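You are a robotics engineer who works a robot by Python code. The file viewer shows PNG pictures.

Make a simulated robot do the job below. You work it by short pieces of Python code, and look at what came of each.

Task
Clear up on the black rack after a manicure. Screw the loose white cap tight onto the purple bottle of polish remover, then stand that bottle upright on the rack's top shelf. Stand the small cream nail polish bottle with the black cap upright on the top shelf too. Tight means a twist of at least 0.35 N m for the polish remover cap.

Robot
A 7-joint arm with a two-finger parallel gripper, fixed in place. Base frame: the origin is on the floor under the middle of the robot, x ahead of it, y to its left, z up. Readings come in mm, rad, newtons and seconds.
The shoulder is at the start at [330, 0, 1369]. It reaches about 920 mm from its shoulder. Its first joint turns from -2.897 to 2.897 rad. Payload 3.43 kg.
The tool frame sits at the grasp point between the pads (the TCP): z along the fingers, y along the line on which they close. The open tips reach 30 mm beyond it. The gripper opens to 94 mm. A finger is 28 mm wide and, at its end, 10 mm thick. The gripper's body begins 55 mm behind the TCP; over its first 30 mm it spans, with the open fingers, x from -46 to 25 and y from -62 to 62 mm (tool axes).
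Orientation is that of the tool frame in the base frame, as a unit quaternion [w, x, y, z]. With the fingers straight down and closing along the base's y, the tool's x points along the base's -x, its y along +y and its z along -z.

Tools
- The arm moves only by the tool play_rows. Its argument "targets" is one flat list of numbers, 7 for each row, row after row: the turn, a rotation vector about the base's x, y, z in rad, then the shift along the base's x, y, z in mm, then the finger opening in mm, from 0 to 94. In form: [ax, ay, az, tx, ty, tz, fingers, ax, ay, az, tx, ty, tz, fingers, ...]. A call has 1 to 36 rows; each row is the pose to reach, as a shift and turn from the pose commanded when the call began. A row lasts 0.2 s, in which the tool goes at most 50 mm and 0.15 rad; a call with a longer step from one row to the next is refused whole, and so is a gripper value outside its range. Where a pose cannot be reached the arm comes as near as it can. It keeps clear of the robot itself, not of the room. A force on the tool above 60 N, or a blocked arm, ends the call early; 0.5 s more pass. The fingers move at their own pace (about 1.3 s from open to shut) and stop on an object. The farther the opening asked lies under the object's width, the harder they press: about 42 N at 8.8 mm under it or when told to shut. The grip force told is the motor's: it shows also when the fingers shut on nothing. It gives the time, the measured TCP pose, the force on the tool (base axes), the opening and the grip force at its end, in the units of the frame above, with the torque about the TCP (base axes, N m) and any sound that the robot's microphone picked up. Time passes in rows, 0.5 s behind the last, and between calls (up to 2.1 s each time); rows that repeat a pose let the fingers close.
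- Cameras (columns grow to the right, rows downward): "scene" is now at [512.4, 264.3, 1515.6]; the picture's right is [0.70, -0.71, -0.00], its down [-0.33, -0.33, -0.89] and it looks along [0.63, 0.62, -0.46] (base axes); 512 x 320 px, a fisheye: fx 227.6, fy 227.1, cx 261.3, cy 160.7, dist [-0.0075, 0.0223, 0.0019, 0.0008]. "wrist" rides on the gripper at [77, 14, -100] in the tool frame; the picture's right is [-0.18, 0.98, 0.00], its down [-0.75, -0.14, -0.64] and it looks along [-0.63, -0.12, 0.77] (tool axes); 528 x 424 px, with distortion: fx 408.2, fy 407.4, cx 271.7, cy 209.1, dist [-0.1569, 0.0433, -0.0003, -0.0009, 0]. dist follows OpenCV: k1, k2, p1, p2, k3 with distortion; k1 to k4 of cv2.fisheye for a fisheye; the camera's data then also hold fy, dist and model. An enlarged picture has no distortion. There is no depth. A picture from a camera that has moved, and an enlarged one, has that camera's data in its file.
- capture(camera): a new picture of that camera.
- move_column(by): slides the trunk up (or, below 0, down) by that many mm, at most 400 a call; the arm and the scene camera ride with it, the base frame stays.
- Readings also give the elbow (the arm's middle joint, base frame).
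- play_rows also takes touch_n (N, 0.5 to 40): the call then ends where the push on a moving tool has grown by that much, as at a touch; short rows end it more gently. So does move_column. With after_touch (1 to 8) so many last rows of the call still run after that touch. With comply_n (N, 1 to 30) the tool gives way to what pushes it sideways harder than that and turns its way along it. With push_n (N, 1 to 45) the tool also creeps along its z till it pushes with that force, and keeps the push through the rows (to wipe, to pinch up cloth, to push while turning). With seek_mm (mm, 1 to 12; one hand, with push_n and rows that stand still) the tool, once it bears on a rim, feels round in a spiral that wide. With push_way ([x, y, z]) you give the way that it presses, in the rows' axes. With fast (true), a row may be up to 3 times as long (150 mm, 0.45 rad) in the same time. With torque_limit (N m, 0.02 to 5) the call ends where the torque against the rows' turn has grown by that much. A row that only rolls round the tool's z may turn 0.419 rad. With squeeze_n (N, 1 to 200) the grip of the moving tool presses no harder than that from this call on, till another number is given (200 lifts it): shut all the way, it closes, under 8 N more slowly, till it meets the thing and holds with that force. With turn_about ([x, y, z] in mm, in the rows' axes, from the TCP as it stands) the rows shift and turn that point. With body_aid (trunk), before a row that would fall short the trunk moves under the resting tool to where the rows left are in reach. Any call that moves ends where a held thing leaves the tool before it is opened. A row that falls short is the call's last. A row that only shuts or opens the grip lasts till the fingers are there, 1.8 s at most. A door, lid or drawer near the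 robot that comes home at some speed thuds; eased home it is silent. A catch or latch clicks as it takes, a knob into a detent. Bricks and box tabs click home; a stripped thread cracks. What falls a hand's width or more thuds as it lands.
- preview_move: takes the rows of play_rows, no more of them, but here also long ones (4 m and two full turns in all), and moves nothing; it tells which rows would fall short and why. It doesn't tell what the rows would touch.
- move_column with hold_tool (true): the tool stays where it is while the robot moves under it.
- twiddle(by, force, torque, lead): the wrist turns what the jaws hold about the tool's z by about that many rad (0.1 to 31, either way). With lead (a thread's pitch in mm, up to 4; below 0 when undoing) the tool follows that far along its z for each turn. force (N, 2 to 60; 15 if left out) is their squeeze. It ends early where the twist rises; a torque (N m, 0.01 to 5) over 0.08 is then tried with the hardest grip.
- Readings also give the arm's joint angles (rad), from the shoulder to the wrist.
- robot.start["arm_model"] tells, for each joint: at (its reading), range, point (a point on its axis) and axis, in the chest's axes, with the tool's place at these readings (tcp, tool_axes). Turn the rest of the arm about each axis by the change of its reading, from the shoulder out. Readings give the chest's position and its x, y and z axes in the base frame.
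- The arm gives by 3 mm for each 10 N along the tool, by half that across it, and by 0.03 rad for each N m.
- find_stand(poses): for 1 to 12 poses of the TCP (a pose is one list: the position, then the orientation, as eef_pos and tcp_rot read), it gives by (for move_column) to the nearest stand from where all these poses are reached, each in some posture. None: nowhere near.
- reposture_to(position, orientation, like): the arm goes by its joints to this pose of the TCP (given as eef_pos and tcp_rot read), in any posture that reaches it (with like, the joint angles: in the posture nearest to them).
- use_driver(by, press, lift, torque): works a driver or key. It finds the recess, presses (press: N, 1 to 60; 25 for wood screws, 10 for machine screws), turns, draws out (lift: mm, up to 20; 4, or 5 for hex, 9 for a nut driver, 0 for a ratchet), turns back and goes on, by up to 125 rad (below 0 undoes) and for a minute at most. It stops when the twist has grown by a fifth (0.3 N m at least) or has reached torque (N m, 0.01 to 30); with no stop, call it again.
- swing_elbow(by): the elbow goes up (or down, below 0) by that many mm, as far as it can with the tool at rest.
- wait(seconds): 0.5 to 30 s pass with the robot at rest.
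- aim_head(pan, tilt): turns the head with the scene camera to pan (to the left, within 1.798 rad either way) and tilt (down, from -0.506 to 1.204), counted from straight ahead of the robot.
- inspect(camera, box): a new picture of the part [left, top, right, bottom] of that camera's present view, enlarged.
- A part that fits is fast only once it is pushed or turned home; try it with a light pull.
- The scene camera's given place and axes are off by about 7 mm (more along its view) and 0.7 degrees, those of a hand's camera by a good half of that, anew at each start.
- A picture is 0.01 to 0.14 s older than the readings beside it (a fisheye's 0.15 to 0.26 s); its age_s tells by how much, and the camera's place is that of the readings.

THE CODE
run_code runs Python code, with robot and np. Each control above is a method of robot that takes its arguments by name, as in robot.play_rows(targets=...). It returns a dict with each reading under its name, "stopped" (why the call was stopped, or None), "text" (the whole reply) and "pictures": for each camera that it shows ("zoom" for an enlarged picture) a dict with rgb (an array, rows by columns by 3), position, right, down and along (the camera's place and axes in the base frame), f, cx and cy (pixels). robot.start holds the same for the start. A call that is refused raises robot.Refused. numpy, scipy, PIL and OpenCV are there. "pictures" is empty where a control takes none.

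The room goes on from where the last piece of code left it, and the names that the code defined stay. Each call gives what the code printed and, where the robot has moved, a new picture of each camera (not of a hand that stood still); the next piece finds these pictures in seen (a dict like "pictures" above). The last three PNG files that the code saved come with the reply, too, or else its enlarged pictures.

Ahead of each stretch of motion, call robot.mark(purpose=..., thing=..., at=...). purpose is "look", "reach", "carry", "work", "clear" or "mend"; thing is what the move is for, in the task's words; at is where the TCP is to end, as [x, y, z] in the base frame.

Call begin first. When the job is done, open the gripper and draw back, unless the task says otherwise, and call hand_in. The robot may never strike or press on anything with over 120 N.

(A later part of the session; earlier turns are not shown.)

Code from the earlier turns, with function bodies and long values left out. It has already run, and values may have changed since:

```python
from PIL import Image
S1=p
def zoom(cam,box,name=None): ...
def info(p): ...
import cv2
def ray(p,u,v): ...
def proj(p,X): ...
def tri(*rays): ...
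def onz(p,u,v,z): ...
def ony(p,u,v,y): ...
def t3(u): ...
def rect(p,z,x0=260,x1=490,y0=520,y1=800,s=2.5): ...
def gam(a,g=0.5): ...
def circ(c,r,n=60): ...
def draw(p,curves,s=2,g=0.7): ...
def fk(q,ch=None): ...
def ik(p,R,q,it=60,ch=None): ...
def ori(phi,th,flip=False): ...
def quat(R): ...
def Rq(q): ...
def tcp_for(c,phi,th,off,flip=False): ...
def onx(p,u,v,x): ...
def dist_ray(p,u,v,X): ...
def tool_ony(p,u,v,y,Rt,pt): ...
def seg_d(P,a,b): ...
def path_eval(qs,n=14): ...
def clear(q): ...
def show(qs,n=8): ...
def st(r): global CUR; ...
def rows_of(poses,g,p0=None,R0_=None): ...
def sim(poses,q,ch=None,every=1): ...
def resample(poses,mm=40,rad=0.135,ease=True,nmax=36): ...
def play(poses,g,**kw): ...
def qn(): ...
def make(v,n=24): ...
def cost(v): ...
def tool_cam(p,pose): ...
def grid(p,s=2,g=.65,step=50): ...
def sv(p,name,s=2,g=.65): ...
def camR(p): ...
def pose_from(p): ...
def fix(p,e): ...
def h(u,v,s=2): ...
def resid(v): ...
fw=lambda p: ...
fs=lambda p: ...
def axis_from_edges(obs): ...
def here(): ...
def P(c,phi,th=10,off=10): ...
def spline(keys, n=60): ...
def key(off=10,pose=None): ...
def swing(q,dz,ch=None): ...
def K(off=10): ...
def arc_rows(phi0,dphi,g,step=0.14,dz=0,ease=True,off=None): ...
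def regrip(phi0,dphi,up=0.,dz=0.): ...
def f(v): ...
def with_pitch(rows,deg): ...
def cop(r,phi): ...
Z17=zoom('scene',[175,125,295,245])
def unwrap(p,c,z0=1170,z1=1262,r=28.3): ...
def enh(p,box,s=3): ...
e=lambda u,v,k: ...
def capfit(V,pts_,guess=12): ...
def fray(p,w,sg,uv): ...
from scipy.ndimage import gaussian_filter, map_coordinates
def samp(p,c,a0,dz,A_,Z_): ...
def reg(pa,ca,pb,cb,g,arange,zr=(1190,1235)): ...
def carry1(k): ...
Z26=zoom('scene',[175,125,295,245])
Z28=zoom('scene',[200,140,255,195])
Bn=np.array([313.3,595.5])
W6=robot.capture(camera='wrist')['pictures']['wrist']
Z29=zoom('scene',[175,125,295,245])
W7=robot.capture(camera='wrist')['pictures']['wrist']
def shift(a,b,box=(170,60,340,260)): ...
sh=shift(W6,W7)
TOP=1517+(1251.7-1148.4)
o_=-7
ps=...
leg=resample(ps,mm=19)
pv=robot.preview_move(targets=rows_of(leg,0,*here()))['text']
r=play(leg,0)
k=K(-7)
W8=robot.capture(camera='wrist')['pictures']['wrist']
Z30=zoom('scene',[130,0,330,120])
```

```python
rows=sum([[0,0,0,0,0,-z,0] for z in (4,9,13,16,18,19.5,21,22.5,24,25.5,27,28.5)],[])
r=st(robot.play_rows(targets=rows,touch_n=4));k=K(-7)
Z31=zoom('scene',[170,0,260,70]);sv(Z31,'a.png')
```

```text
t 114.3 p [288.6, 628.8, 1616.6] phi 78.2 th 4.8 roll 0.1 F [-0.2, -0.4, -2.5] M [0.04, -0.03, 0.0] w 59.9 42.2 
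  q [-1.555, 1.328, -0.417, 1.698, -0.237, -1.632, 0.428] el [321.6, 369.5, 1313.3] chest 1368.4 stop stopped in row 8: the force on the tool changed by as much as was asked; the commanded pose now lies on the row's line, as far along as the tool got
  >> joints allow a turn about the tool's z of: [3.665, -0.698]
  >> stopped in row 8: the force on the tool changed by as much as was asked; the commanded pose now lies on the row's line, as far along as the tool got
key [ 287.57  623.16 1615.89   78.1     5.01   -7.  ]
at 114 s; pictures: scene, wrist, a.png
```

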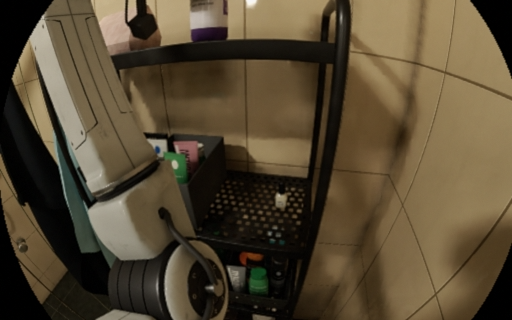

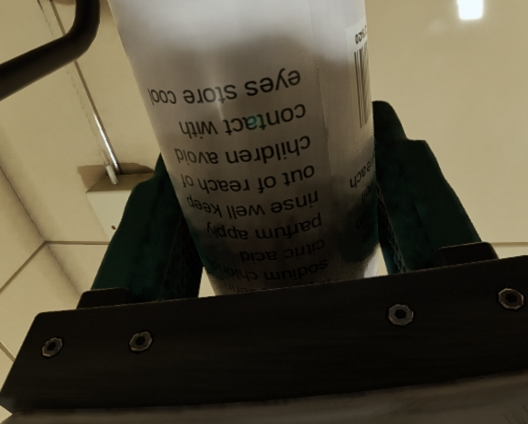

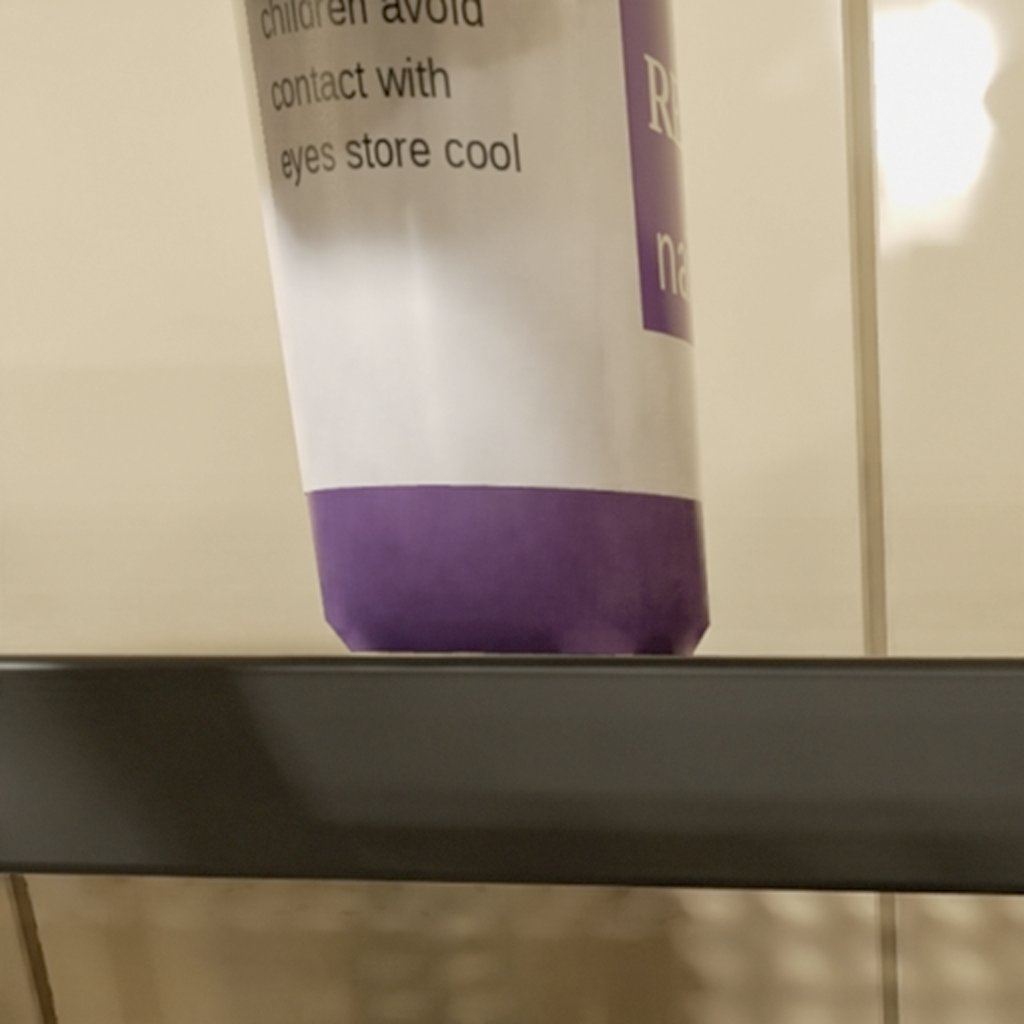

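```python
print('cam',fw(W8)['position'],[ony(fs(Z30),*h(130,365),y) for y in (515,530,545)], 'top box etc')
N=np.array([399.8,700.3]);TH=25;ON=11;ZN=1215;ZT=1513+ZN-1148.4
k=K(ON)
toN=spline([k,[270,540,1622,78,4.5,ON],[280,520,1570,78,5,ON],[335,522,1400,79,12,ON],[366,545,1275,80,22,ON],[384,610,1228,80,TH,ON],[390.5,648,1221,80,TH,ON]],120)
q=sim(toN,qn(),every=12)
inN=spline([[390.5,648,1221,80,TH,ON],[*N,ZN,80,TH,ON]],10);q=sim(inN,q,every=10)
def upN(k): return spline([k,[k[0]-1,k[1]-6,k[2]+18,80,TH,ON],[378,590,1290,80,TH-2,ON],[350,528,1400,80,18,ON],[345,526,1530,80,13,ON],[352,535,ZT+20,82,13,ON],[368,570,ZT+32,83,19,ON],[382,615,ZT+13,84,TH,ON]],120)
q=sim(upN([*N,ZN,80,TH,ON]),q,every=12)
allp=resample(toN,mm=70)+inN[-1:]+resample(upN([*N,ZN,80,TH,ON]),mm=35)
print(len(allp),robot.preview_move(targets=rows_of(allp,40,*here()))['text'])
```

```text
cam [ 254.02  523.59 1563.32] [array([ 247.6,  515. , 1543.6]), array([ 235.9,  530. , 1545.3]), array([ 224.3,  545. , 1547.1])] top box etc
key [ 291.29  640.77 1615.89   78.1     5.01   11.  ]
[ 272.  565. 1621.] [-1.59  1.32 -0.44  1.88 -0.28 -1.82  0.4 ] 0.0 el [ 308.  368. 1312.] wr [ 229.  365. 1638.] [317. 121. 377. 247. 191. 103. -37.]
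[ 268.  524. 1618.] [-1.6   1.32 -0.45  2.   -0.31 -1.94  0.37] 0.0 el [ 302.  368. 1311.] wr [ 226.  324. 1635.] [323. 111. 376. 207. 177.  74.   4.]
[ 281.  509. 1557.] [-1.57  1.16 -0.47  2.16 -0.35 -1.95  0.36] 0.0 el [ 313.  354. 1252.] wr [ 238.  310. 1576.] [312.  92. 317. 187. 174.  59.  18.]
[ 299.  510. 1501.] [-1.53  1.   -0.48  2.25 -0.36 -1.9   0.35] 0.0 el [ 327.  332. 1199.] wr [ 257.  310. 1525.] [298.  71. 264. 185. 175.  61.  18.]
[ 319.  510. 1444.] [-1.48  0.85 -0.48  2.32 -0.35 -1.85  0.34] 0.0 el [ 340.  301. 1149.] wr [ 279.  312. 1478.] [285.  60. 214. 184. 178.  67.  17.]
[ 337.  512. 1386.] [-1.43  0.69 -0.47  2.36 -0.34 -1.77  0.33] 0.0 el [ 348.  262. 1105.] wr [ 299.  315. 1432.] [277.  65. 170. 187. 185.  72.  16.]
[ 351.  520. 1325.] [-1.39  0.55 -0.46  2.35 -0.3  -1.69  0.32] 0.0 el [ 352.  223. 1071.] wr [ 316.  328. 1388.] [273.  87. 136. 200. 196.  83.   8.]
[ 365.  535. 1273.] [-1.36  0.46 -0.44  2.3  -0.25 -1.61  0.31] 0.0 el [ 355.  195. 1053.] wr [ 332.  348. 1350.] [264. 118. 118. 222. 209. 100.  -7.]
[ 378.  580. 1236.] [-1.33  0.46 -0.42  2.13 -0.21 -1.48  0.33] 0.0 el [ 361.  195. 1053.] wr [ 346.  397. 1321.] [250. 167. 118. 274. 229. 106. -53.]
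[ 389.  637. 1221.] [-1.33  0.54 -0.41  1.92 -0.17 -1.35  0.35] 0.0 el [ 368.  218. 1069.] wr [ 356.  454. 1308.] [ 240.  215.  134.  334.  248.  113. -110.]
[ 398.  689. 1215.] [-1.33  0.63 -0.4   1.72 -0.14 -1.23  0.37] 0.0 el [ 373.  244. 1091.] wr [ 366.  506. 1302.] [ 230.  254.  156.  386.  263.  118. -162.]
[ 393.  661. 1251.] [-1.34  0.64 -0.4   1.85 -0.14 -1.37  0.35] 0.0 el [ 374.  247. 1093.] wr [ 361.  478. 1337.] [ 235.  216.  158.  354.  245.  119. -134.]
[ 382.  605. 1274.] [-1.34  0.58 -0.41  2.07 -0.17 -1.51  0.33] 0.0 el [ 369.  231. 1079.] wr [ 350.  420. 1357.] [246. 161. 144. 295. 226. 114. -77.]
[ 370.  563. 1307.] [-1.36  0.59 -0.42  2.21 -0.2  -1.65  0.32] 0.0 el [ 364.  235. 1081.] wr [ 337.  376. 1385.] [258. 114. 146. 250. 207. 109. -35.]
[ 356.  530. 1356.] [-1.39  0.68 -0.43  2.31 -0.22 -1.81  0.32] 0.0 el [ 360.  258. 1102.] wr [ 322.  340. 1426.] [265.  72. 167. 213. 184.  96.  -2.]
[ 348.  517. 1408.] [-1.42  0.81 -0.43  2.33 -0.22 -1.92  0.32] 0.0 el [ 357.  292. 1139.] wr [ 314.  324. 1470.] [268.  48. 204. 197. 170.  80.  11.]
[ 345.  516. 1464.] [-1.44  0.96 -0.41  2.29 -0.19 -1.97  0.32] 0.0 el [ 357.  323. 1184.] wr [ 310.  320. 1517.] [268.  39. 249. 192. 166.  77.  12.]
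[ 343.  515. 1522.] [-1.52  1.1  -0.31  2.21 -0.21 -2.01  0.25] 0.01 el [ 335.  348. 1235.] wr [ 308.  318. 1568.] [286.  43. 300. 190. 163.  75.  13.]
[ 347.  520. 1584.] [-1.71  1.28 -0.08  2.06 -0.32 -2.01  0.01] 0.0 el [ 274.  363. 1300.] wr [ 317.  322. 1630.] [282.  62. 365. 194. 162.  80.  10.]
[ 364.  554. 1611.] [-1.69  1.4  -0.03  1.86 -0.25 -2.01  0.  ] 0.0 el [ 286.  370. 1344.] wr [ 340.  360. 1675.] [265.  85. 409. 241. 163. 105. -23.]
[ 381.  604. 1593.] [-1.65  1.42  0.01  1.67 -0.18 -1.96  0.  ] 0.0 el [ 299.  372. 1352.] wr [ 361.  419. 1679.] [248. 101. 417. 302. 168. 107. -73.]
29 every row is in reach
at 114 s; pictures: scene, wrist
```

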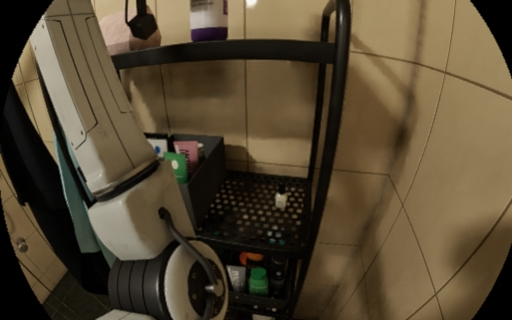

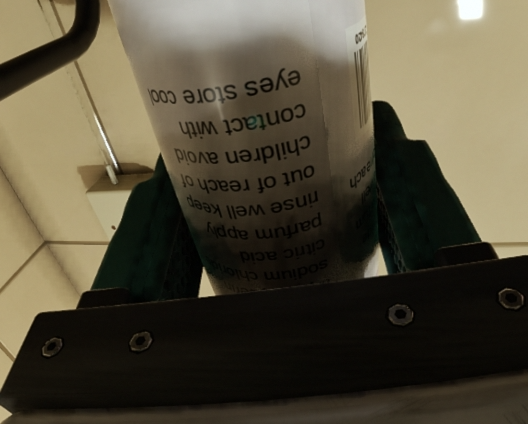

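```python
robot.mark(purpose="clear",thing="purple bottle of polish remover",at=[270,540,1621])
r=st(robot.play_rows(targets=[0,0,0,0,0,-1.2,0,0,0,0,0,0,-1.2,80]))
assert r['grip_width']>76
robot.mark(purpose="reach",thing="cream nail polish bottle",at=[398,689,1215])
k=K(ON)
toN=spline([k,[k[0]-12.5,k[1]-59,k[2]+3,78,4.8,ON],[271,541,1618,78,4.5,ON],[280,520,1570,78,5,ON],[335,522,1400,79,12,ON],[366,545,1275,80,22,ON],[384,610,1229,80,TH,ON],[390.5,648,1223,80,TH,ON]],120)
leg=resample(toN,mm=30)
g=[80 if p[2]>1590 else 44 for p,R in leg];print(len(leg),g)
r=play(leg,g);k=K(ON)
V30=zoom('wrist',[170,20,380,200])
cur=[circ([*N,1218.7],7),circ([*N,1185],8.5),circ([*N,1148.4],12)]
Image.fromarray(draw(fw(V30),cur)).save('a.png')
Z32=zoom('scene',[230,160,330,260]);Image.fromarray(draw(fs(Z32),cur)).save('b.png')
```

```text
t 115.3 p [287.9, 629.1, 1616.1] phi 78.2 th 4.8 roll 0.1 F [-0.2, 0.4, -0.4] M [0.0, 0.0, 0.01] w 80.1 0.0 
  q [-1.555, 1.326, -0.417, 1.7, -0.239, -1.632, 0.428] el [319.8, 368.6, 1313.5] chest 1368.5 stop None
  >> joints allow a turn about the tool's z of: [3.665, -0.873]
key [ 289.71  640.47 1616.13   78.18    4.92   11.  ]
21 [80, 80, 80, 80, 80, 44, 44, 44, 44, 44, 44, 44, 44, 44, 44, 44, 44, 44, 44, 44, 44]
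t 120.2 p [389.7, 636.1, 1222.7] phi 79.8 th 24.7 roll 0.2 F [0.7, -0.5, -0.3] M [-0.01, 0.01, 0.02] w 43.9 0.1 
  q [-1.312, 0.545, -0.433, 1.927, -0.171, -1.356, 0.367] el [372.1, 219.9, 1071.8] chest 1368.5 stop None
  >> joints allow a turn about the tool's z of: [4.887, -4.712]
key [ 390.47  647.59 1223.05   79.79   24.84   11.  ]
at 120 s; pictures: scene, wrist, a.png, b.png
```

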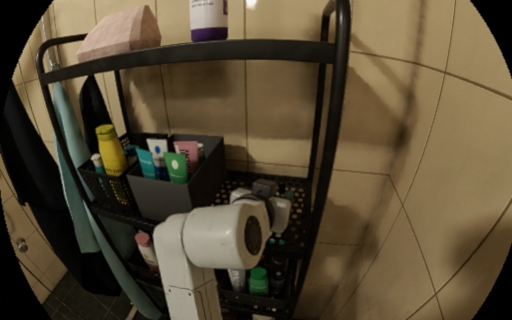

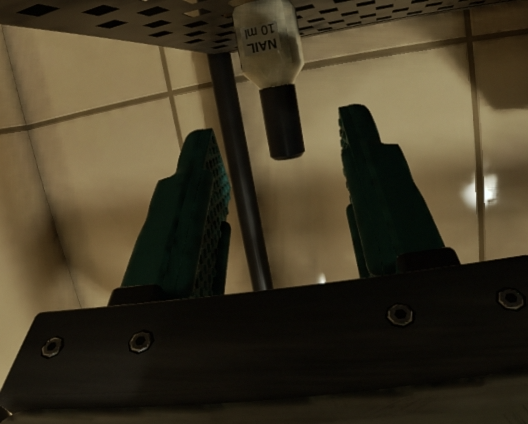

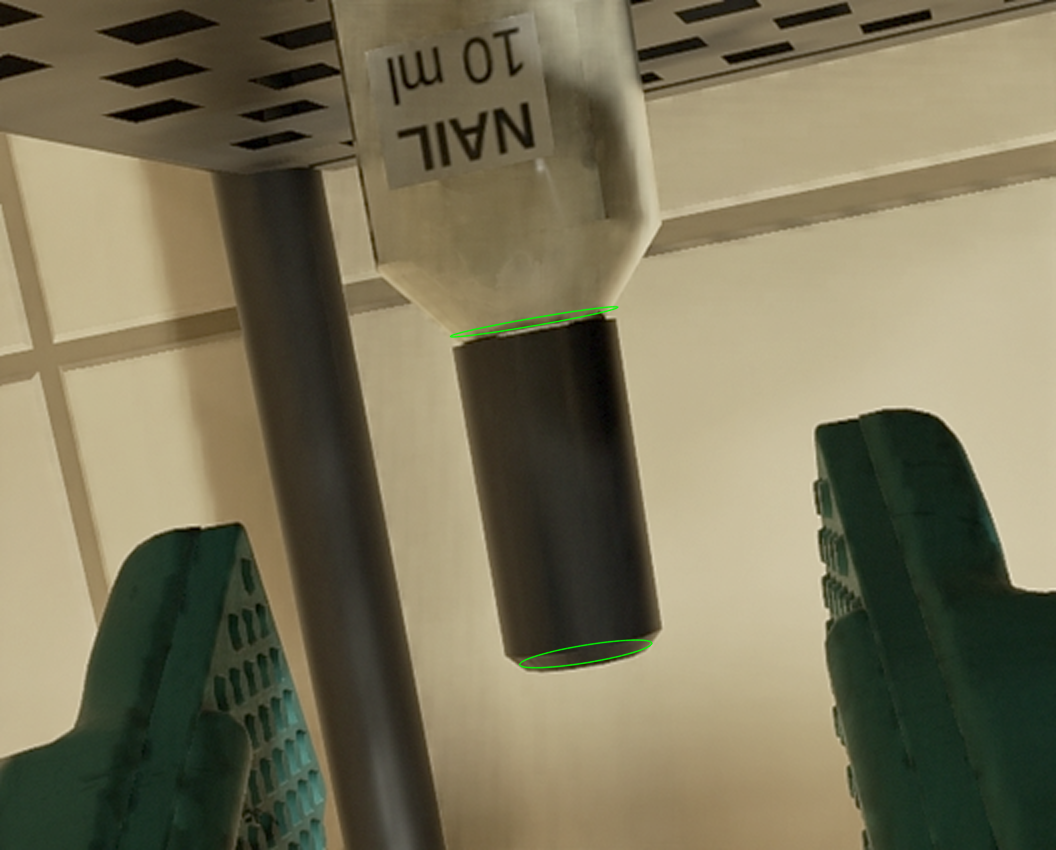

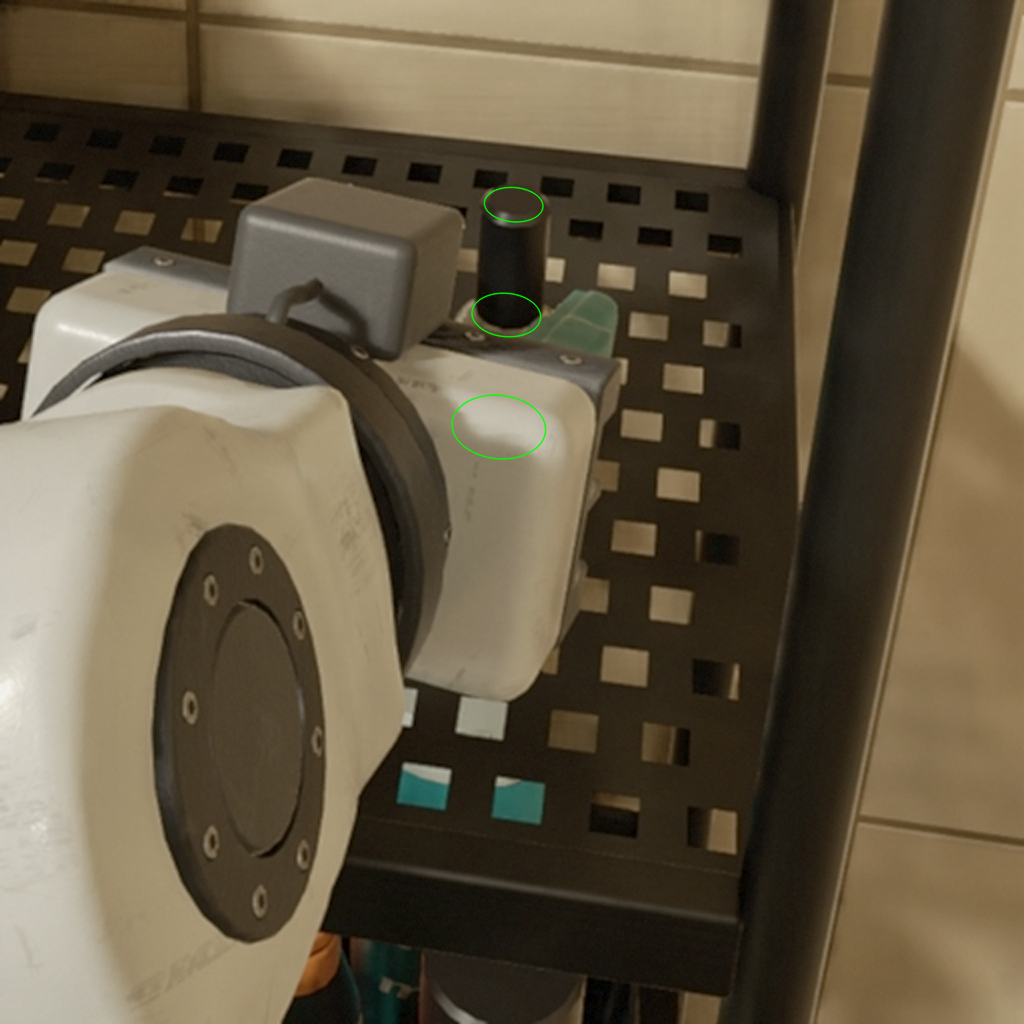

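```python
ON=10;k=K(ON)
leg=resample(spline([k,[*N,ZN-1,80,TH,ON]],10),mm=14)
p0,R0_=here();rows=rows_of(leg,36,p0,R0_);rows+=rows[-7:-1]+[36]+rows[-7:-1]+[0]
r=st(robot.play_rows(targets=rows,squeeze_n=28));kn=K(ON)
assert 14<r['grip_width']<21
W9=robot.capture(camera='wrist')['pictures']['wrist']
robot.mark(purpose="carry",thing="cream nail polish bottle",at=[381,605,1579])
r=play(resample(spline([kn,[kn[0]-.3,kn[1]-2,kn[2]+10,*kn[3:]],[kn[0]-2,kn[1]-12,kn[2]+20,*kn[3:]]]),mm=9),0);k=K(ON)
W10=robot.capture(camera='wrist')['pictures']['wrist']
Image.fromarray(np.hstack([grid(W9,1.5),grid(W10,1.5)])).save('a.png')
```

```text
key [ 390.29  646.6  1223.05   79.79   24.84   10.  ]
t 122.9 p [398.7, 690.4, 1213.8] phi 80.0 th 25.3 roll -0.2 F [-0.2, 0.1, 0.0] M [0.03, 0.0, 0.01] w 16.5 24.3 
  q [-1.337, 0.637, -0.398, 1.712, -0.141, -1.237, 0.368] el [371.0, 243.5, 1090.7] chest 1368.4 stop None
  >> mean force: [-0.11, -0.09, -0.04]
  >> joints allow a turn about the tool's z of: [5.061, -4.538]
key [ 399.58  699.98 1213.31   79.93   25.36   10.  ]
t 124.3 p [397.1, 679.2, 1233.3] phi 80.0 th 25.3 roll -0.2 F [0.9, 0.6, -0.8] M [0.01, -0.02, 0.0] w 16.5 24.3 
  q [-1.335, 0.648, -0.396, 1.77, -0.133, -1.304, 0.358] el [374.7, 247.3, 1093.8] chest 1368.4 stop None
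  >> joints allow a turn about the tool's z of: [4.887, -4.538]
key [ 398.24  689.31 1232.16   79.99   25.34   10.  ]
at 124 s; pictures: scene, wrist, a.png
```

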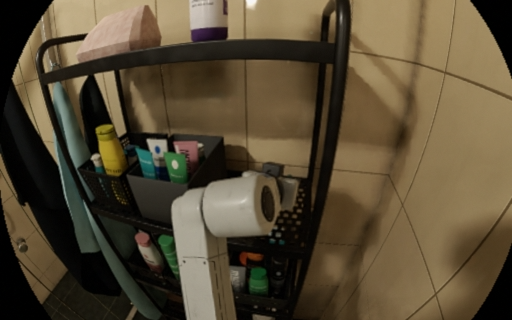

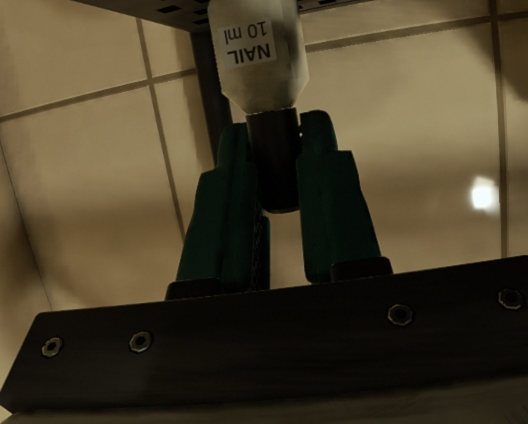

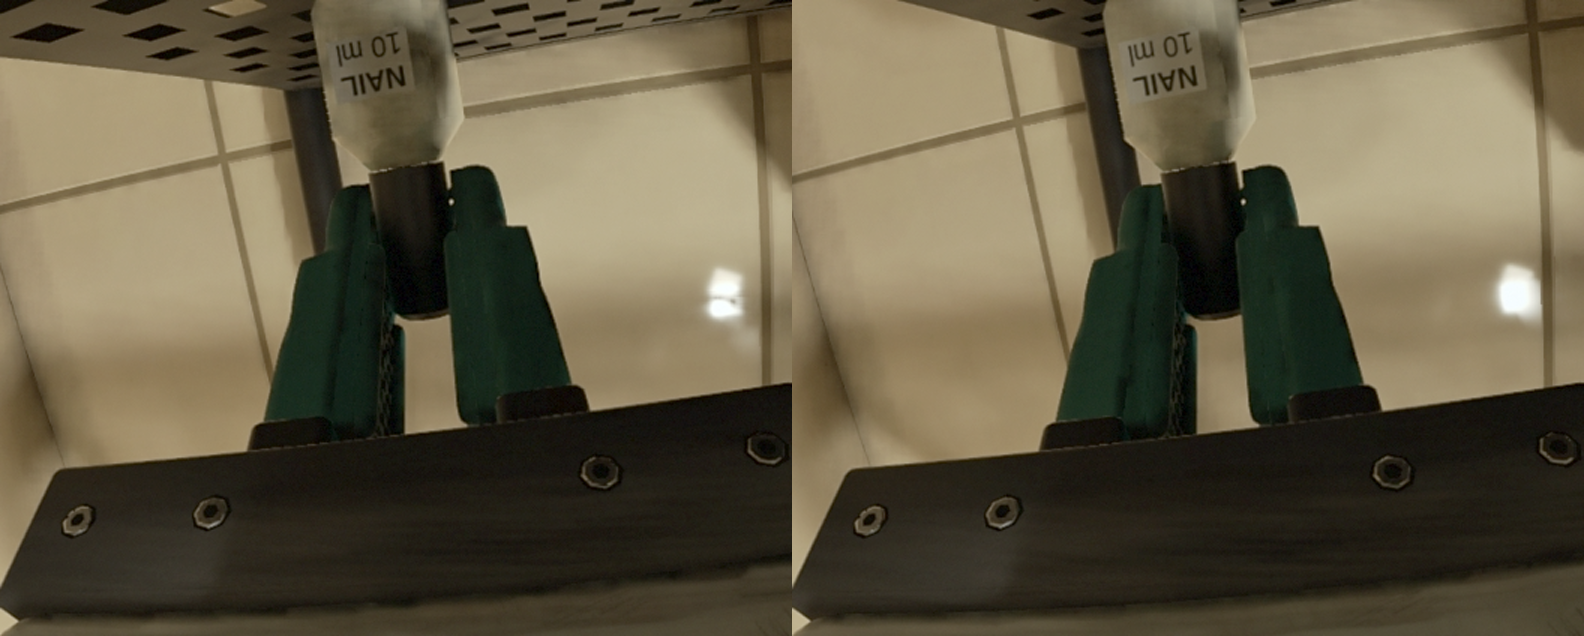

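```python
ZT=1513+1213.6-1148.4;TH=25.3
ps=spline([k,[380,600,1285,80,TH-2,ON],[345,518,1400,80,16,ON],[336,513,1480,80,12,ON],[336,513,1550,80,10.5,ON],[342,522,ZT+22,82,11,ON],[364,570,ZT+34,83,18,ON],[382,618,ZT+12,84,TH,ON]],150)
sim(ps,qn(),every=15)
pb=R0_.T@np.zeros(3);pk,Rk=P(kn[:3],*kn[3:]);loc=[Rk.T@(np.array([kn[0],kn[1]+dy,z])-pk) for dy in(-14,14) for z in (1148.4,1177)]+[np.array([x,0,30.]) for x in(-14,14)]
dm=min(np.hypot(max(0,563-X[1]),max(0,X[2]-1513,1487-X[2])) for p,R in ps for X in [p+R@l for l in loc]);print('least gap to top shelf',dm)
leg=resample(ps,mm=24);pv=robot.preview_move(targets=rows_of(leg,0,*here()))['text'];print(len(leg),pv)
assert 'every row' in pv and dm>10
r=play(leg,0);k=K(ON)
W11=robot.capture(camera='wrist')['pictures']['wrist'];print(shift(W10,W11,(215,10,300,110)))
Z33=zoom('scene',[180,0,350,100]);sv(Z33,'a.png')
```

```text
[ 388.  631. 1256.] [-1.34  0.59 -0.4   1.96 -0.15 -1.44  0.34] 0.0 el [ 371.  234. 1082.] wr [ 356.  447. 1341.] [ 240.  190.  147.  323.  236.  116. -103.]
[ 377.  587. 1288.] [-1.35  0.58 -0.41  2.13 -0.18 -1.57  0.33] 0.0 el [ 367.  231. 1079.] wr [ 345.  402. 1368.] [251. 141. 144. 276. 218. 112. -60.]
[ 363.  547. 1328.] [-1.37  0.62 -0.43  2.27 -0.22 -1.71  0.32] 0.0 el [ 362.  241. 1087.] wr [ 330.  358. 1400.] [263.  95. 152. 231. 199. 106. -19.]
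[ 348.  515. 1375.] [-1.41  0.7  -0.45  2.36 -0.25 -1.84  0.32] 0.0 el [ 356.  266. 1109.] wr [ 314.  322. 1437.] [269.  58. 174. 195. 178.  78.  13.]
[ 339.  505. 1427.] [-1.44  0.84 -0.44  2.36 -0.25 -1.92  0.32] 0.0 el [ 353.  298. 1146.] wr [ 304.  310. 1478.] [272.  41. 211. 182. 167.  66.  23.]
[ 334.  503. 1485.] [-1.46  0.99 -0.42  2.31 -0.23 -1.99  0.32] 0.0 el [ 350.  330. 1196.] wr [ 299.  306. 1527.] [275.  35. 261. 177. 163.  62.  25.]
[ 334.  503. 1541.] [-1.62  1.14 -0.25  2.21 -0.3  -2.01  0.16] 0.002 el [ 304.  352. 1247.] wr [ 299.  305. 1579.] [294.  42. 312. 175. 159.  62.  25.]
[ 340.  511. 1599.] [-1.73  1.31 -0.09  2.06 -0.33 -2.01  0.01] 0.0 el [ 269.  363. 1309.] wr [ 312.  312. 1638.] [289.  63. 374. 185. 161.  69.  19.]
[ 362.  559. 1612.] [-1.69  1.4  -0.03  1.84 -0.24 -1.99  0.01] 0.0 el [ 286.  370. 1344.] wr [ 339.  366. 1675.] [267.  88. 409. 246. 165. 105. -29.]
[ 381.  608. 1590.] [-1.65  1.42  0.01  1.66 -0.18 -1.95  0.01] 0.0 el [ 300.  372. 1351.] wr [ 361.  424. 1678.] [248. 103. 416. 306. 169. 107. -77.]
least gap to top shelf 12.28675288653335
25 every row is in reach
t 129.7 p [382.8, 607.3, 1593.2] phi 83.9 th 24.9 roll 0.4 F [-0.2, -1.1, -0.8] M [0.01, 0.01, -0.01] w 16.5 24.3 
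  q [-1.644, 1.426, -0.005, 1.656, -0.175, -1.946, 0.023] el [302.6, 374.0, 1350.0] chest 1368.5 stop None
  >> joints allow a turn about the tool's z of: [3.665, -0.698]
key [ 382.67  617.43 1592.44   83.73   24.93   10.  ]
(0, 0, 0.73)
at 130 s; pictures: scene, wrist, a.png
```

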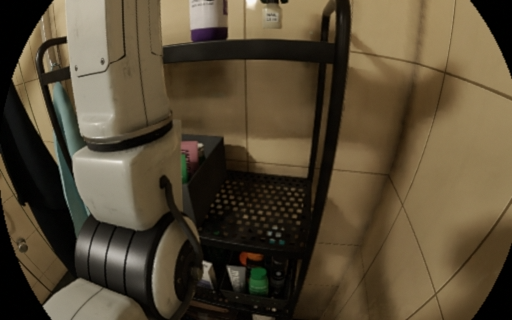

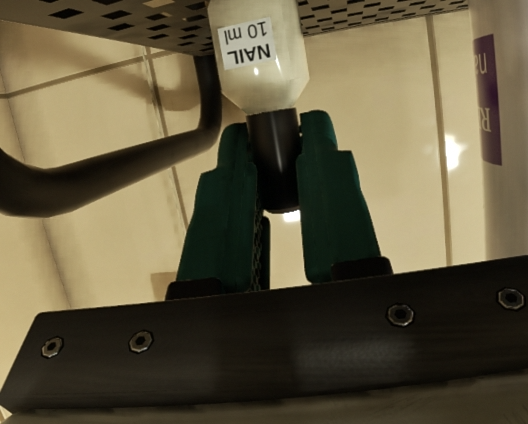

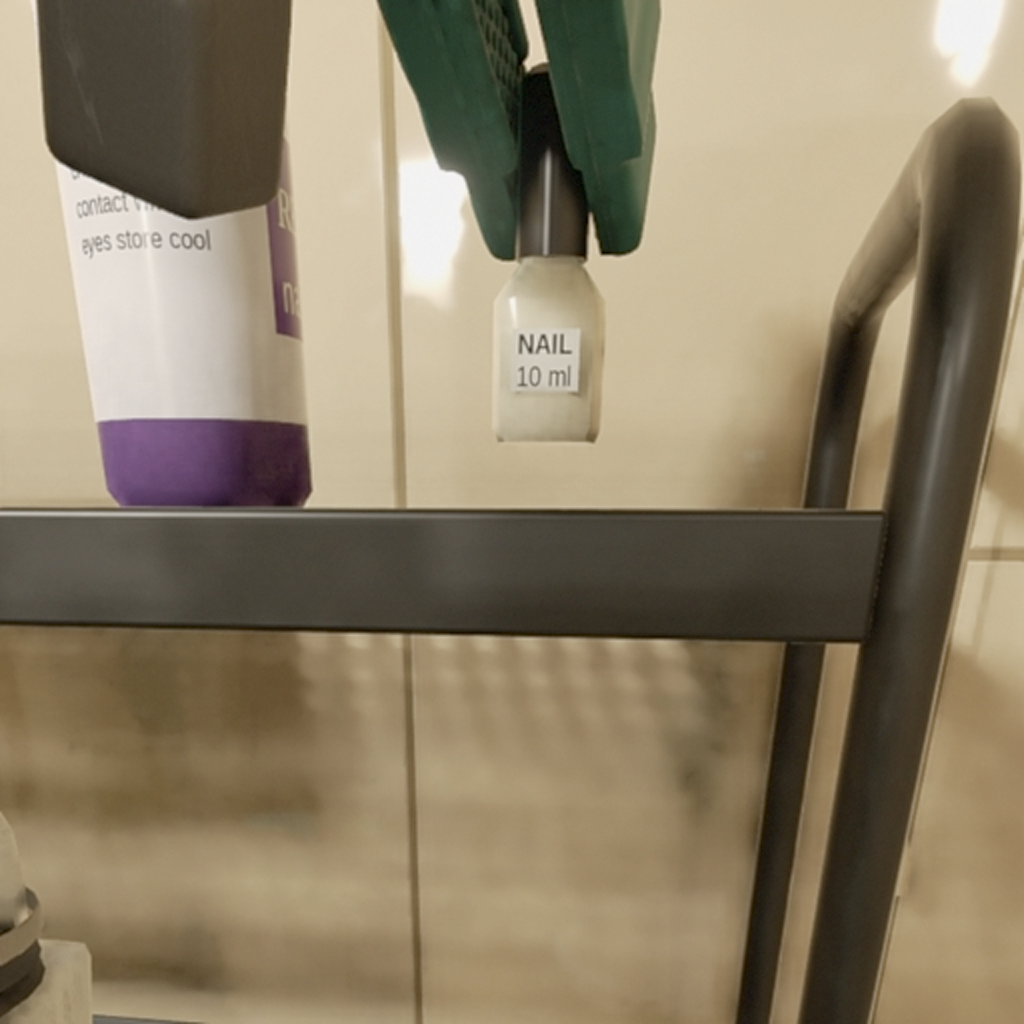

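```python
rows=sum([[0,0,0,0,0,-z,0] for z in (3,7,10,12,13,14,15,16,17,18,19,20)],[])
r=st(robot.play_rows(targets=rows,touch_n=3));k=K(ON)
Z34=zoom('scene',[240,0,310,65]);sv(Z34,'a.png')
```

```text
t 131.7 p [381.4, 606.1, 1578.7] phi 83.9 th 24.9 roll 0.4 F [-0.6, -0.2, 1.3] M [0.0, -0.07, -0.03] w 16.5 23.8 
  q [-1.644, 1.388, -0.002, 1.693, -0.176, -1.946, 0.019] el [304.9, 369.5, 1339.2] chest 1368.5 stop stopped in row 7: the force on the tool changed by as much as was asked; the commanded pose now lies on the row's line, as far along as the tool got
  >> joints allow a turn about the tool's z of: [3.665, -1.571]
  >> stopped in row 7: the force on the tool changed by as much as was asked; the commanded pose now lies on the row's line, as far along as the tool got
key [ 382.48  616.64 1578.38   83.83   24.9    10.  ]
at 132 s; pictures: scene, wrist, a.png
```

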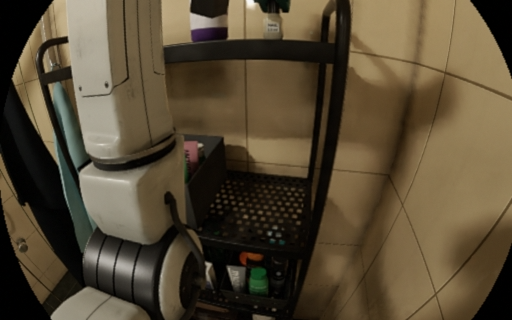

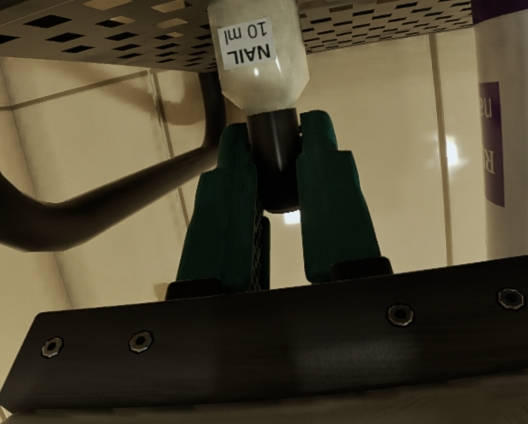

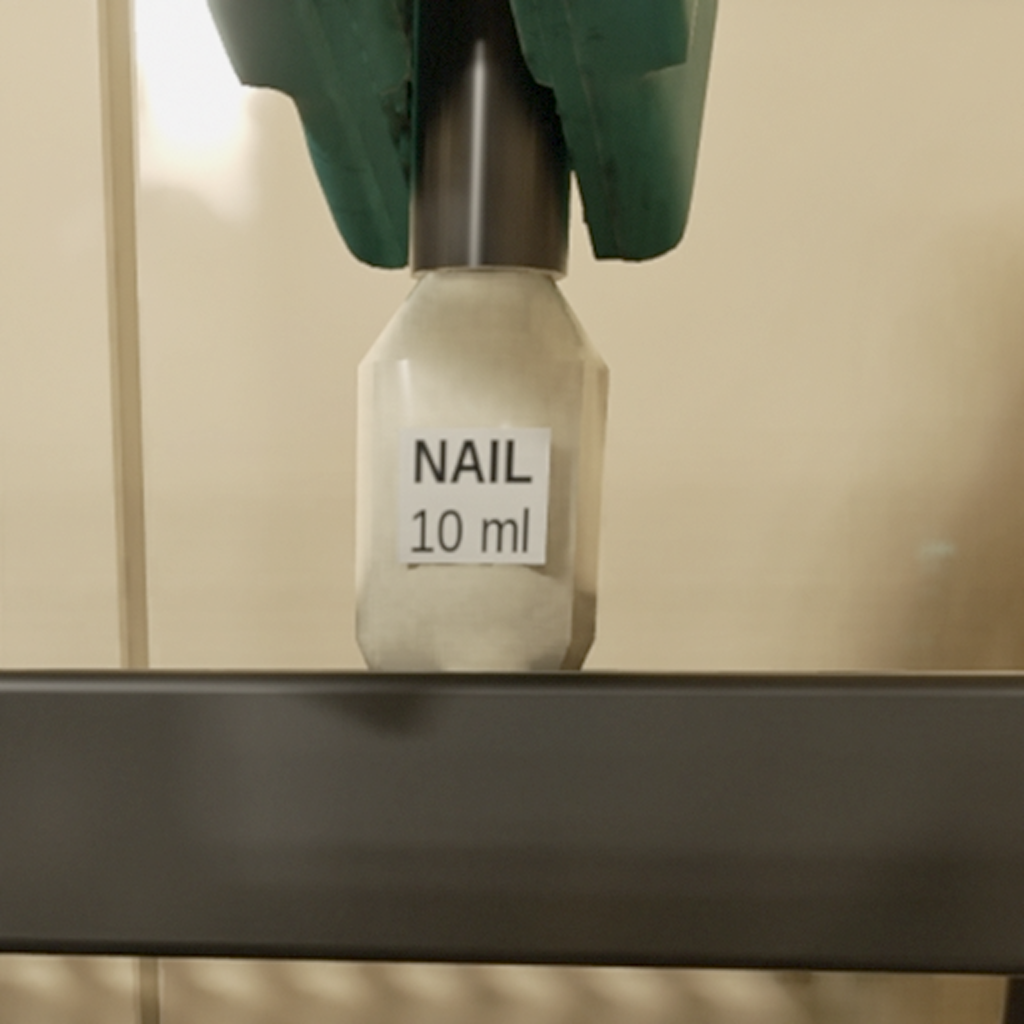

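```python
ps=spline([k,[378,575,1597,84,19,ON],[366,530,1612,87,11,ON],[352,495,1620,90,5,ON]],60)
leg=resample(ps,mm=20);p0,R0_=here()
rows=[0,0,0,0,0,0,44]+rows_of(leg,[44 if p[1]>560 else 70 for p,R in leg],p0,R0_)
pv=robot.preview_move(targets=rows)['text'];print(pv);assert 'every row' in pv
robot.mark(purpose="clear",thing="cream nail polish bottle",at=leg[-1][0].round().tolist())
r=st(robot.play_rows(targets=rows))
W12=robot.capture(camera='wrist')['pictures']['wrist']
u,v=proj(fw(W12),[287.5,622,1513+170])[0];print(u,v)
V31=zoom('wrist',[int(u-55),int(v-50),min(527,int(u+55)),int(v+40)]);sv(V31,'b.png')
Z35=zoom('scene',[60,0,360,130]);sv(Z35,'a.png')
S9=robot.capture(camera='scene')['pictures']['scene'];Image.fromarray(np.vstack([grid(S1,2,.8),grid(S9,2,.8)])).save('c.png')
```

```text
every row is in reach
t 134.6 p [353.6, 484.2, 1618.0] phi 90.4 th 5.2 roll 0.3 F [0.0, 0.7, 0.2] M [0.02, 0.02, -0.02] w 70.3 0.1 
  q [-1.824, 1.368, 0.098, 2.157, -0.258, -2.011, -0.185] el [240.7, 362.2, 1332.0] chest 1369.6 stop None
  >> joints allow a turn about the tool's z of: [3.84, -2.793]
391.52383275160054 153.14144684226602
at 135 s; pictures: scene, wrist, b.png, a.png, c.png
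```

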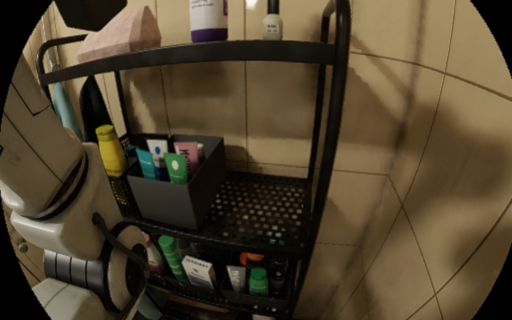

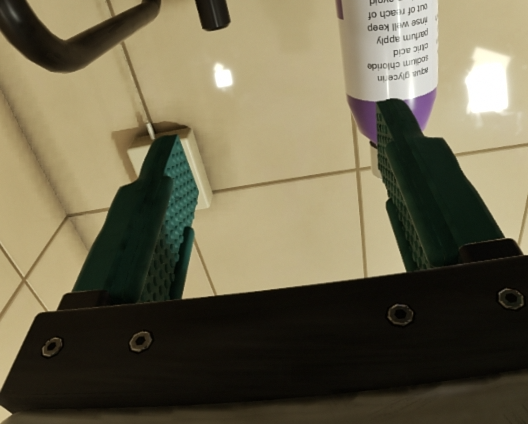

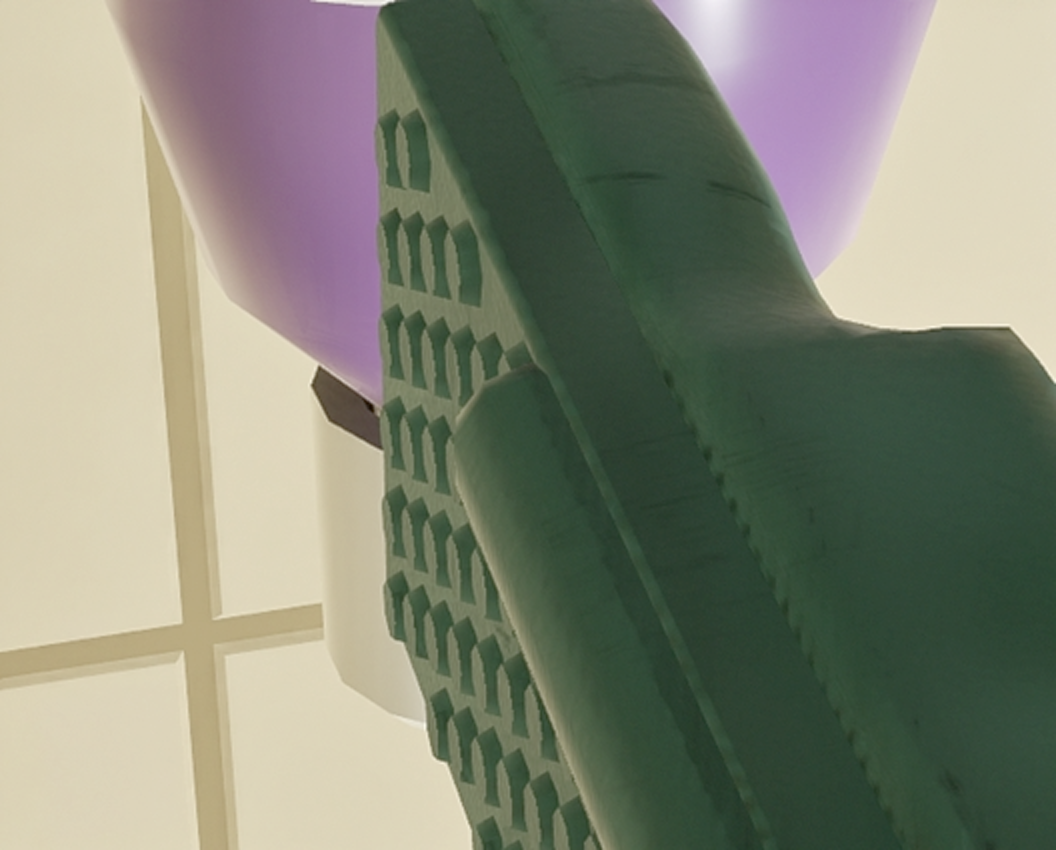

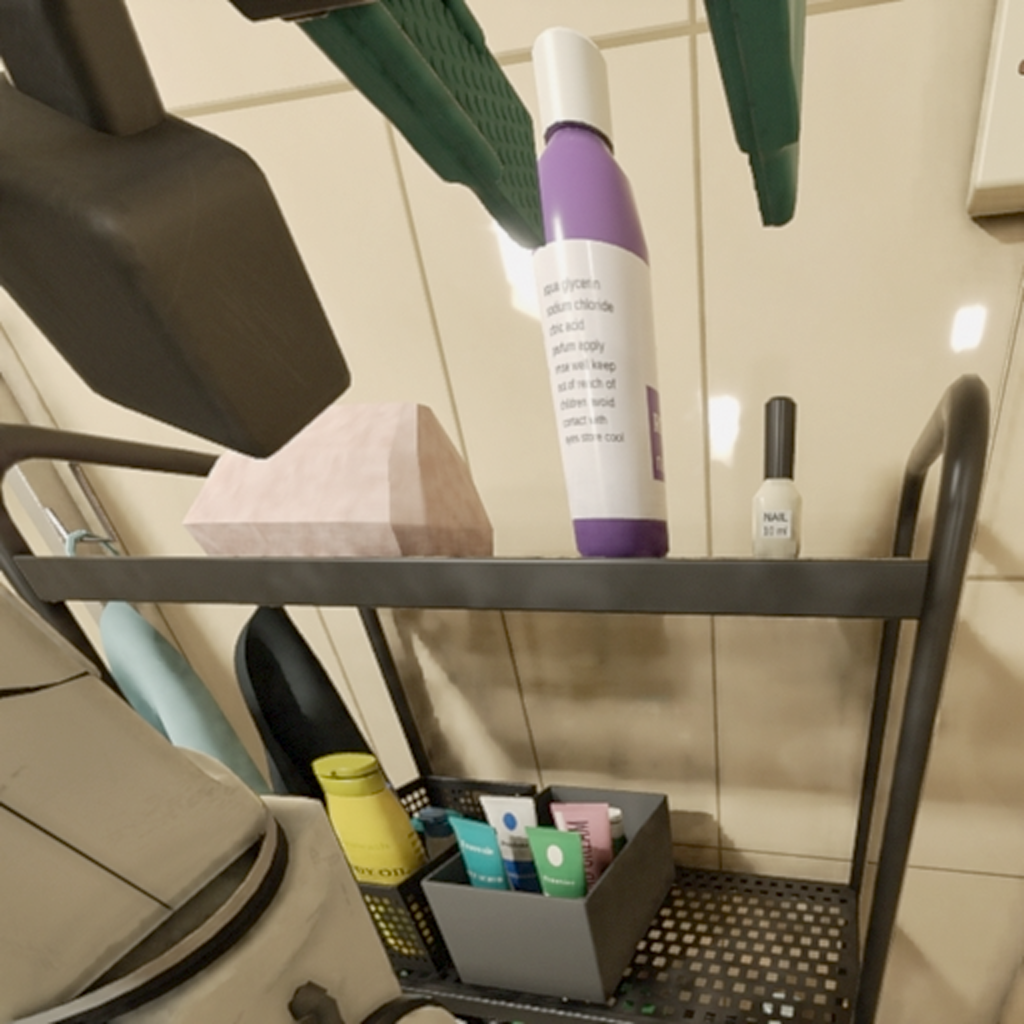

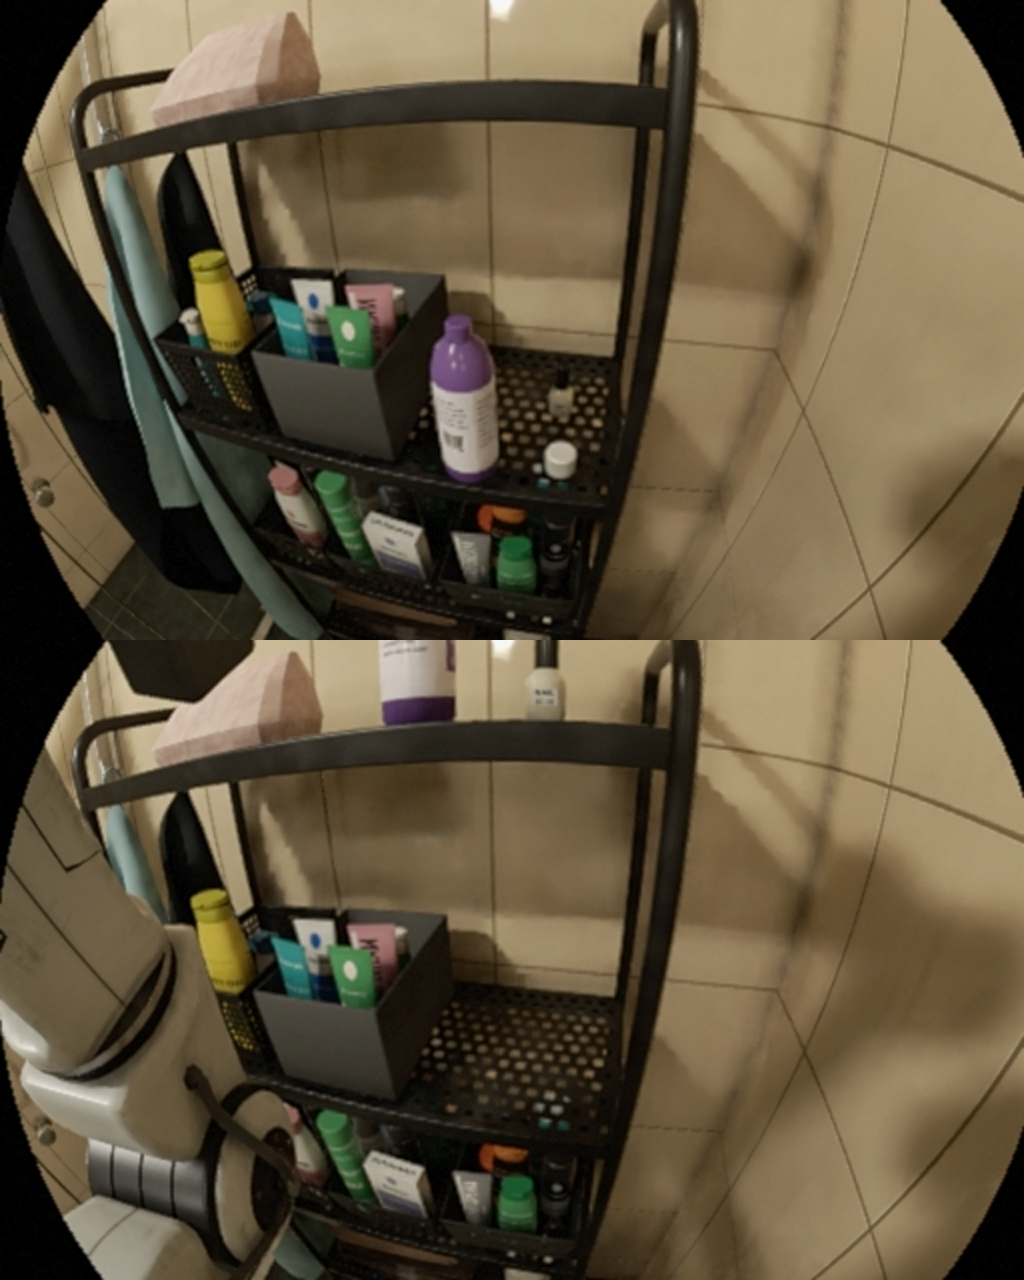

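```python
pv=fs(Z28);I=Z28['rgb'].astype(float);M=gaussian_filter(((I[...,1]>0.82*I[...,0])&(I[...,1]>70)).astype(float),.7)
c0=np.array([313.3,595.0]);angs=np.arange(-140,-5,1.);rad=[]
for a in angs:
    rr=np.arange(12,20,.02);uv=proj(pv,np.stack([c0[0]+rr*np.cos(np.radians(a)),c0[1]+rr*np.sin(np.radians(a)),0*rr+1311],1))
    g=map_coordinates(gaussian_filter(I[...,1]/(I[...,2]+1),.6),[uv[:,1],uv[:,0]],order=1);mid=(g[:40].mean()+g[-40:].mean())/2
    rad.append(rr[np.argmax(g<mid)])
rad=np.array(rad);t=np.radians(angs)
A_=np.stack([t*0+1,np.cos(t),np.sin(t),np.cos(2*t),np.sin(2*t),np.cos(16*t),np.sin(16*t)],1);cf=np.linalg.lstsq(A_,rad,rcond=None)[0]
print('facet amp',np.hypot(*cf[-2:]),'cap angle',(np.degrees(np.arctan2(cf[-1],cf[-2]))/16)%22.5,'before 2.4; bottle',reg(Z17,(317.5,597),Z26,(313.5,596),-10,(-105,-48))[0],'before -11.2')
```

```text
facet amp 0.1166895421945097 cap angle 9.76525299614457 before 2.4; bottle [-8.35 -0.15 -0.21] before -11.2
at 135 s; pictures: none, as the robot has not moved
```

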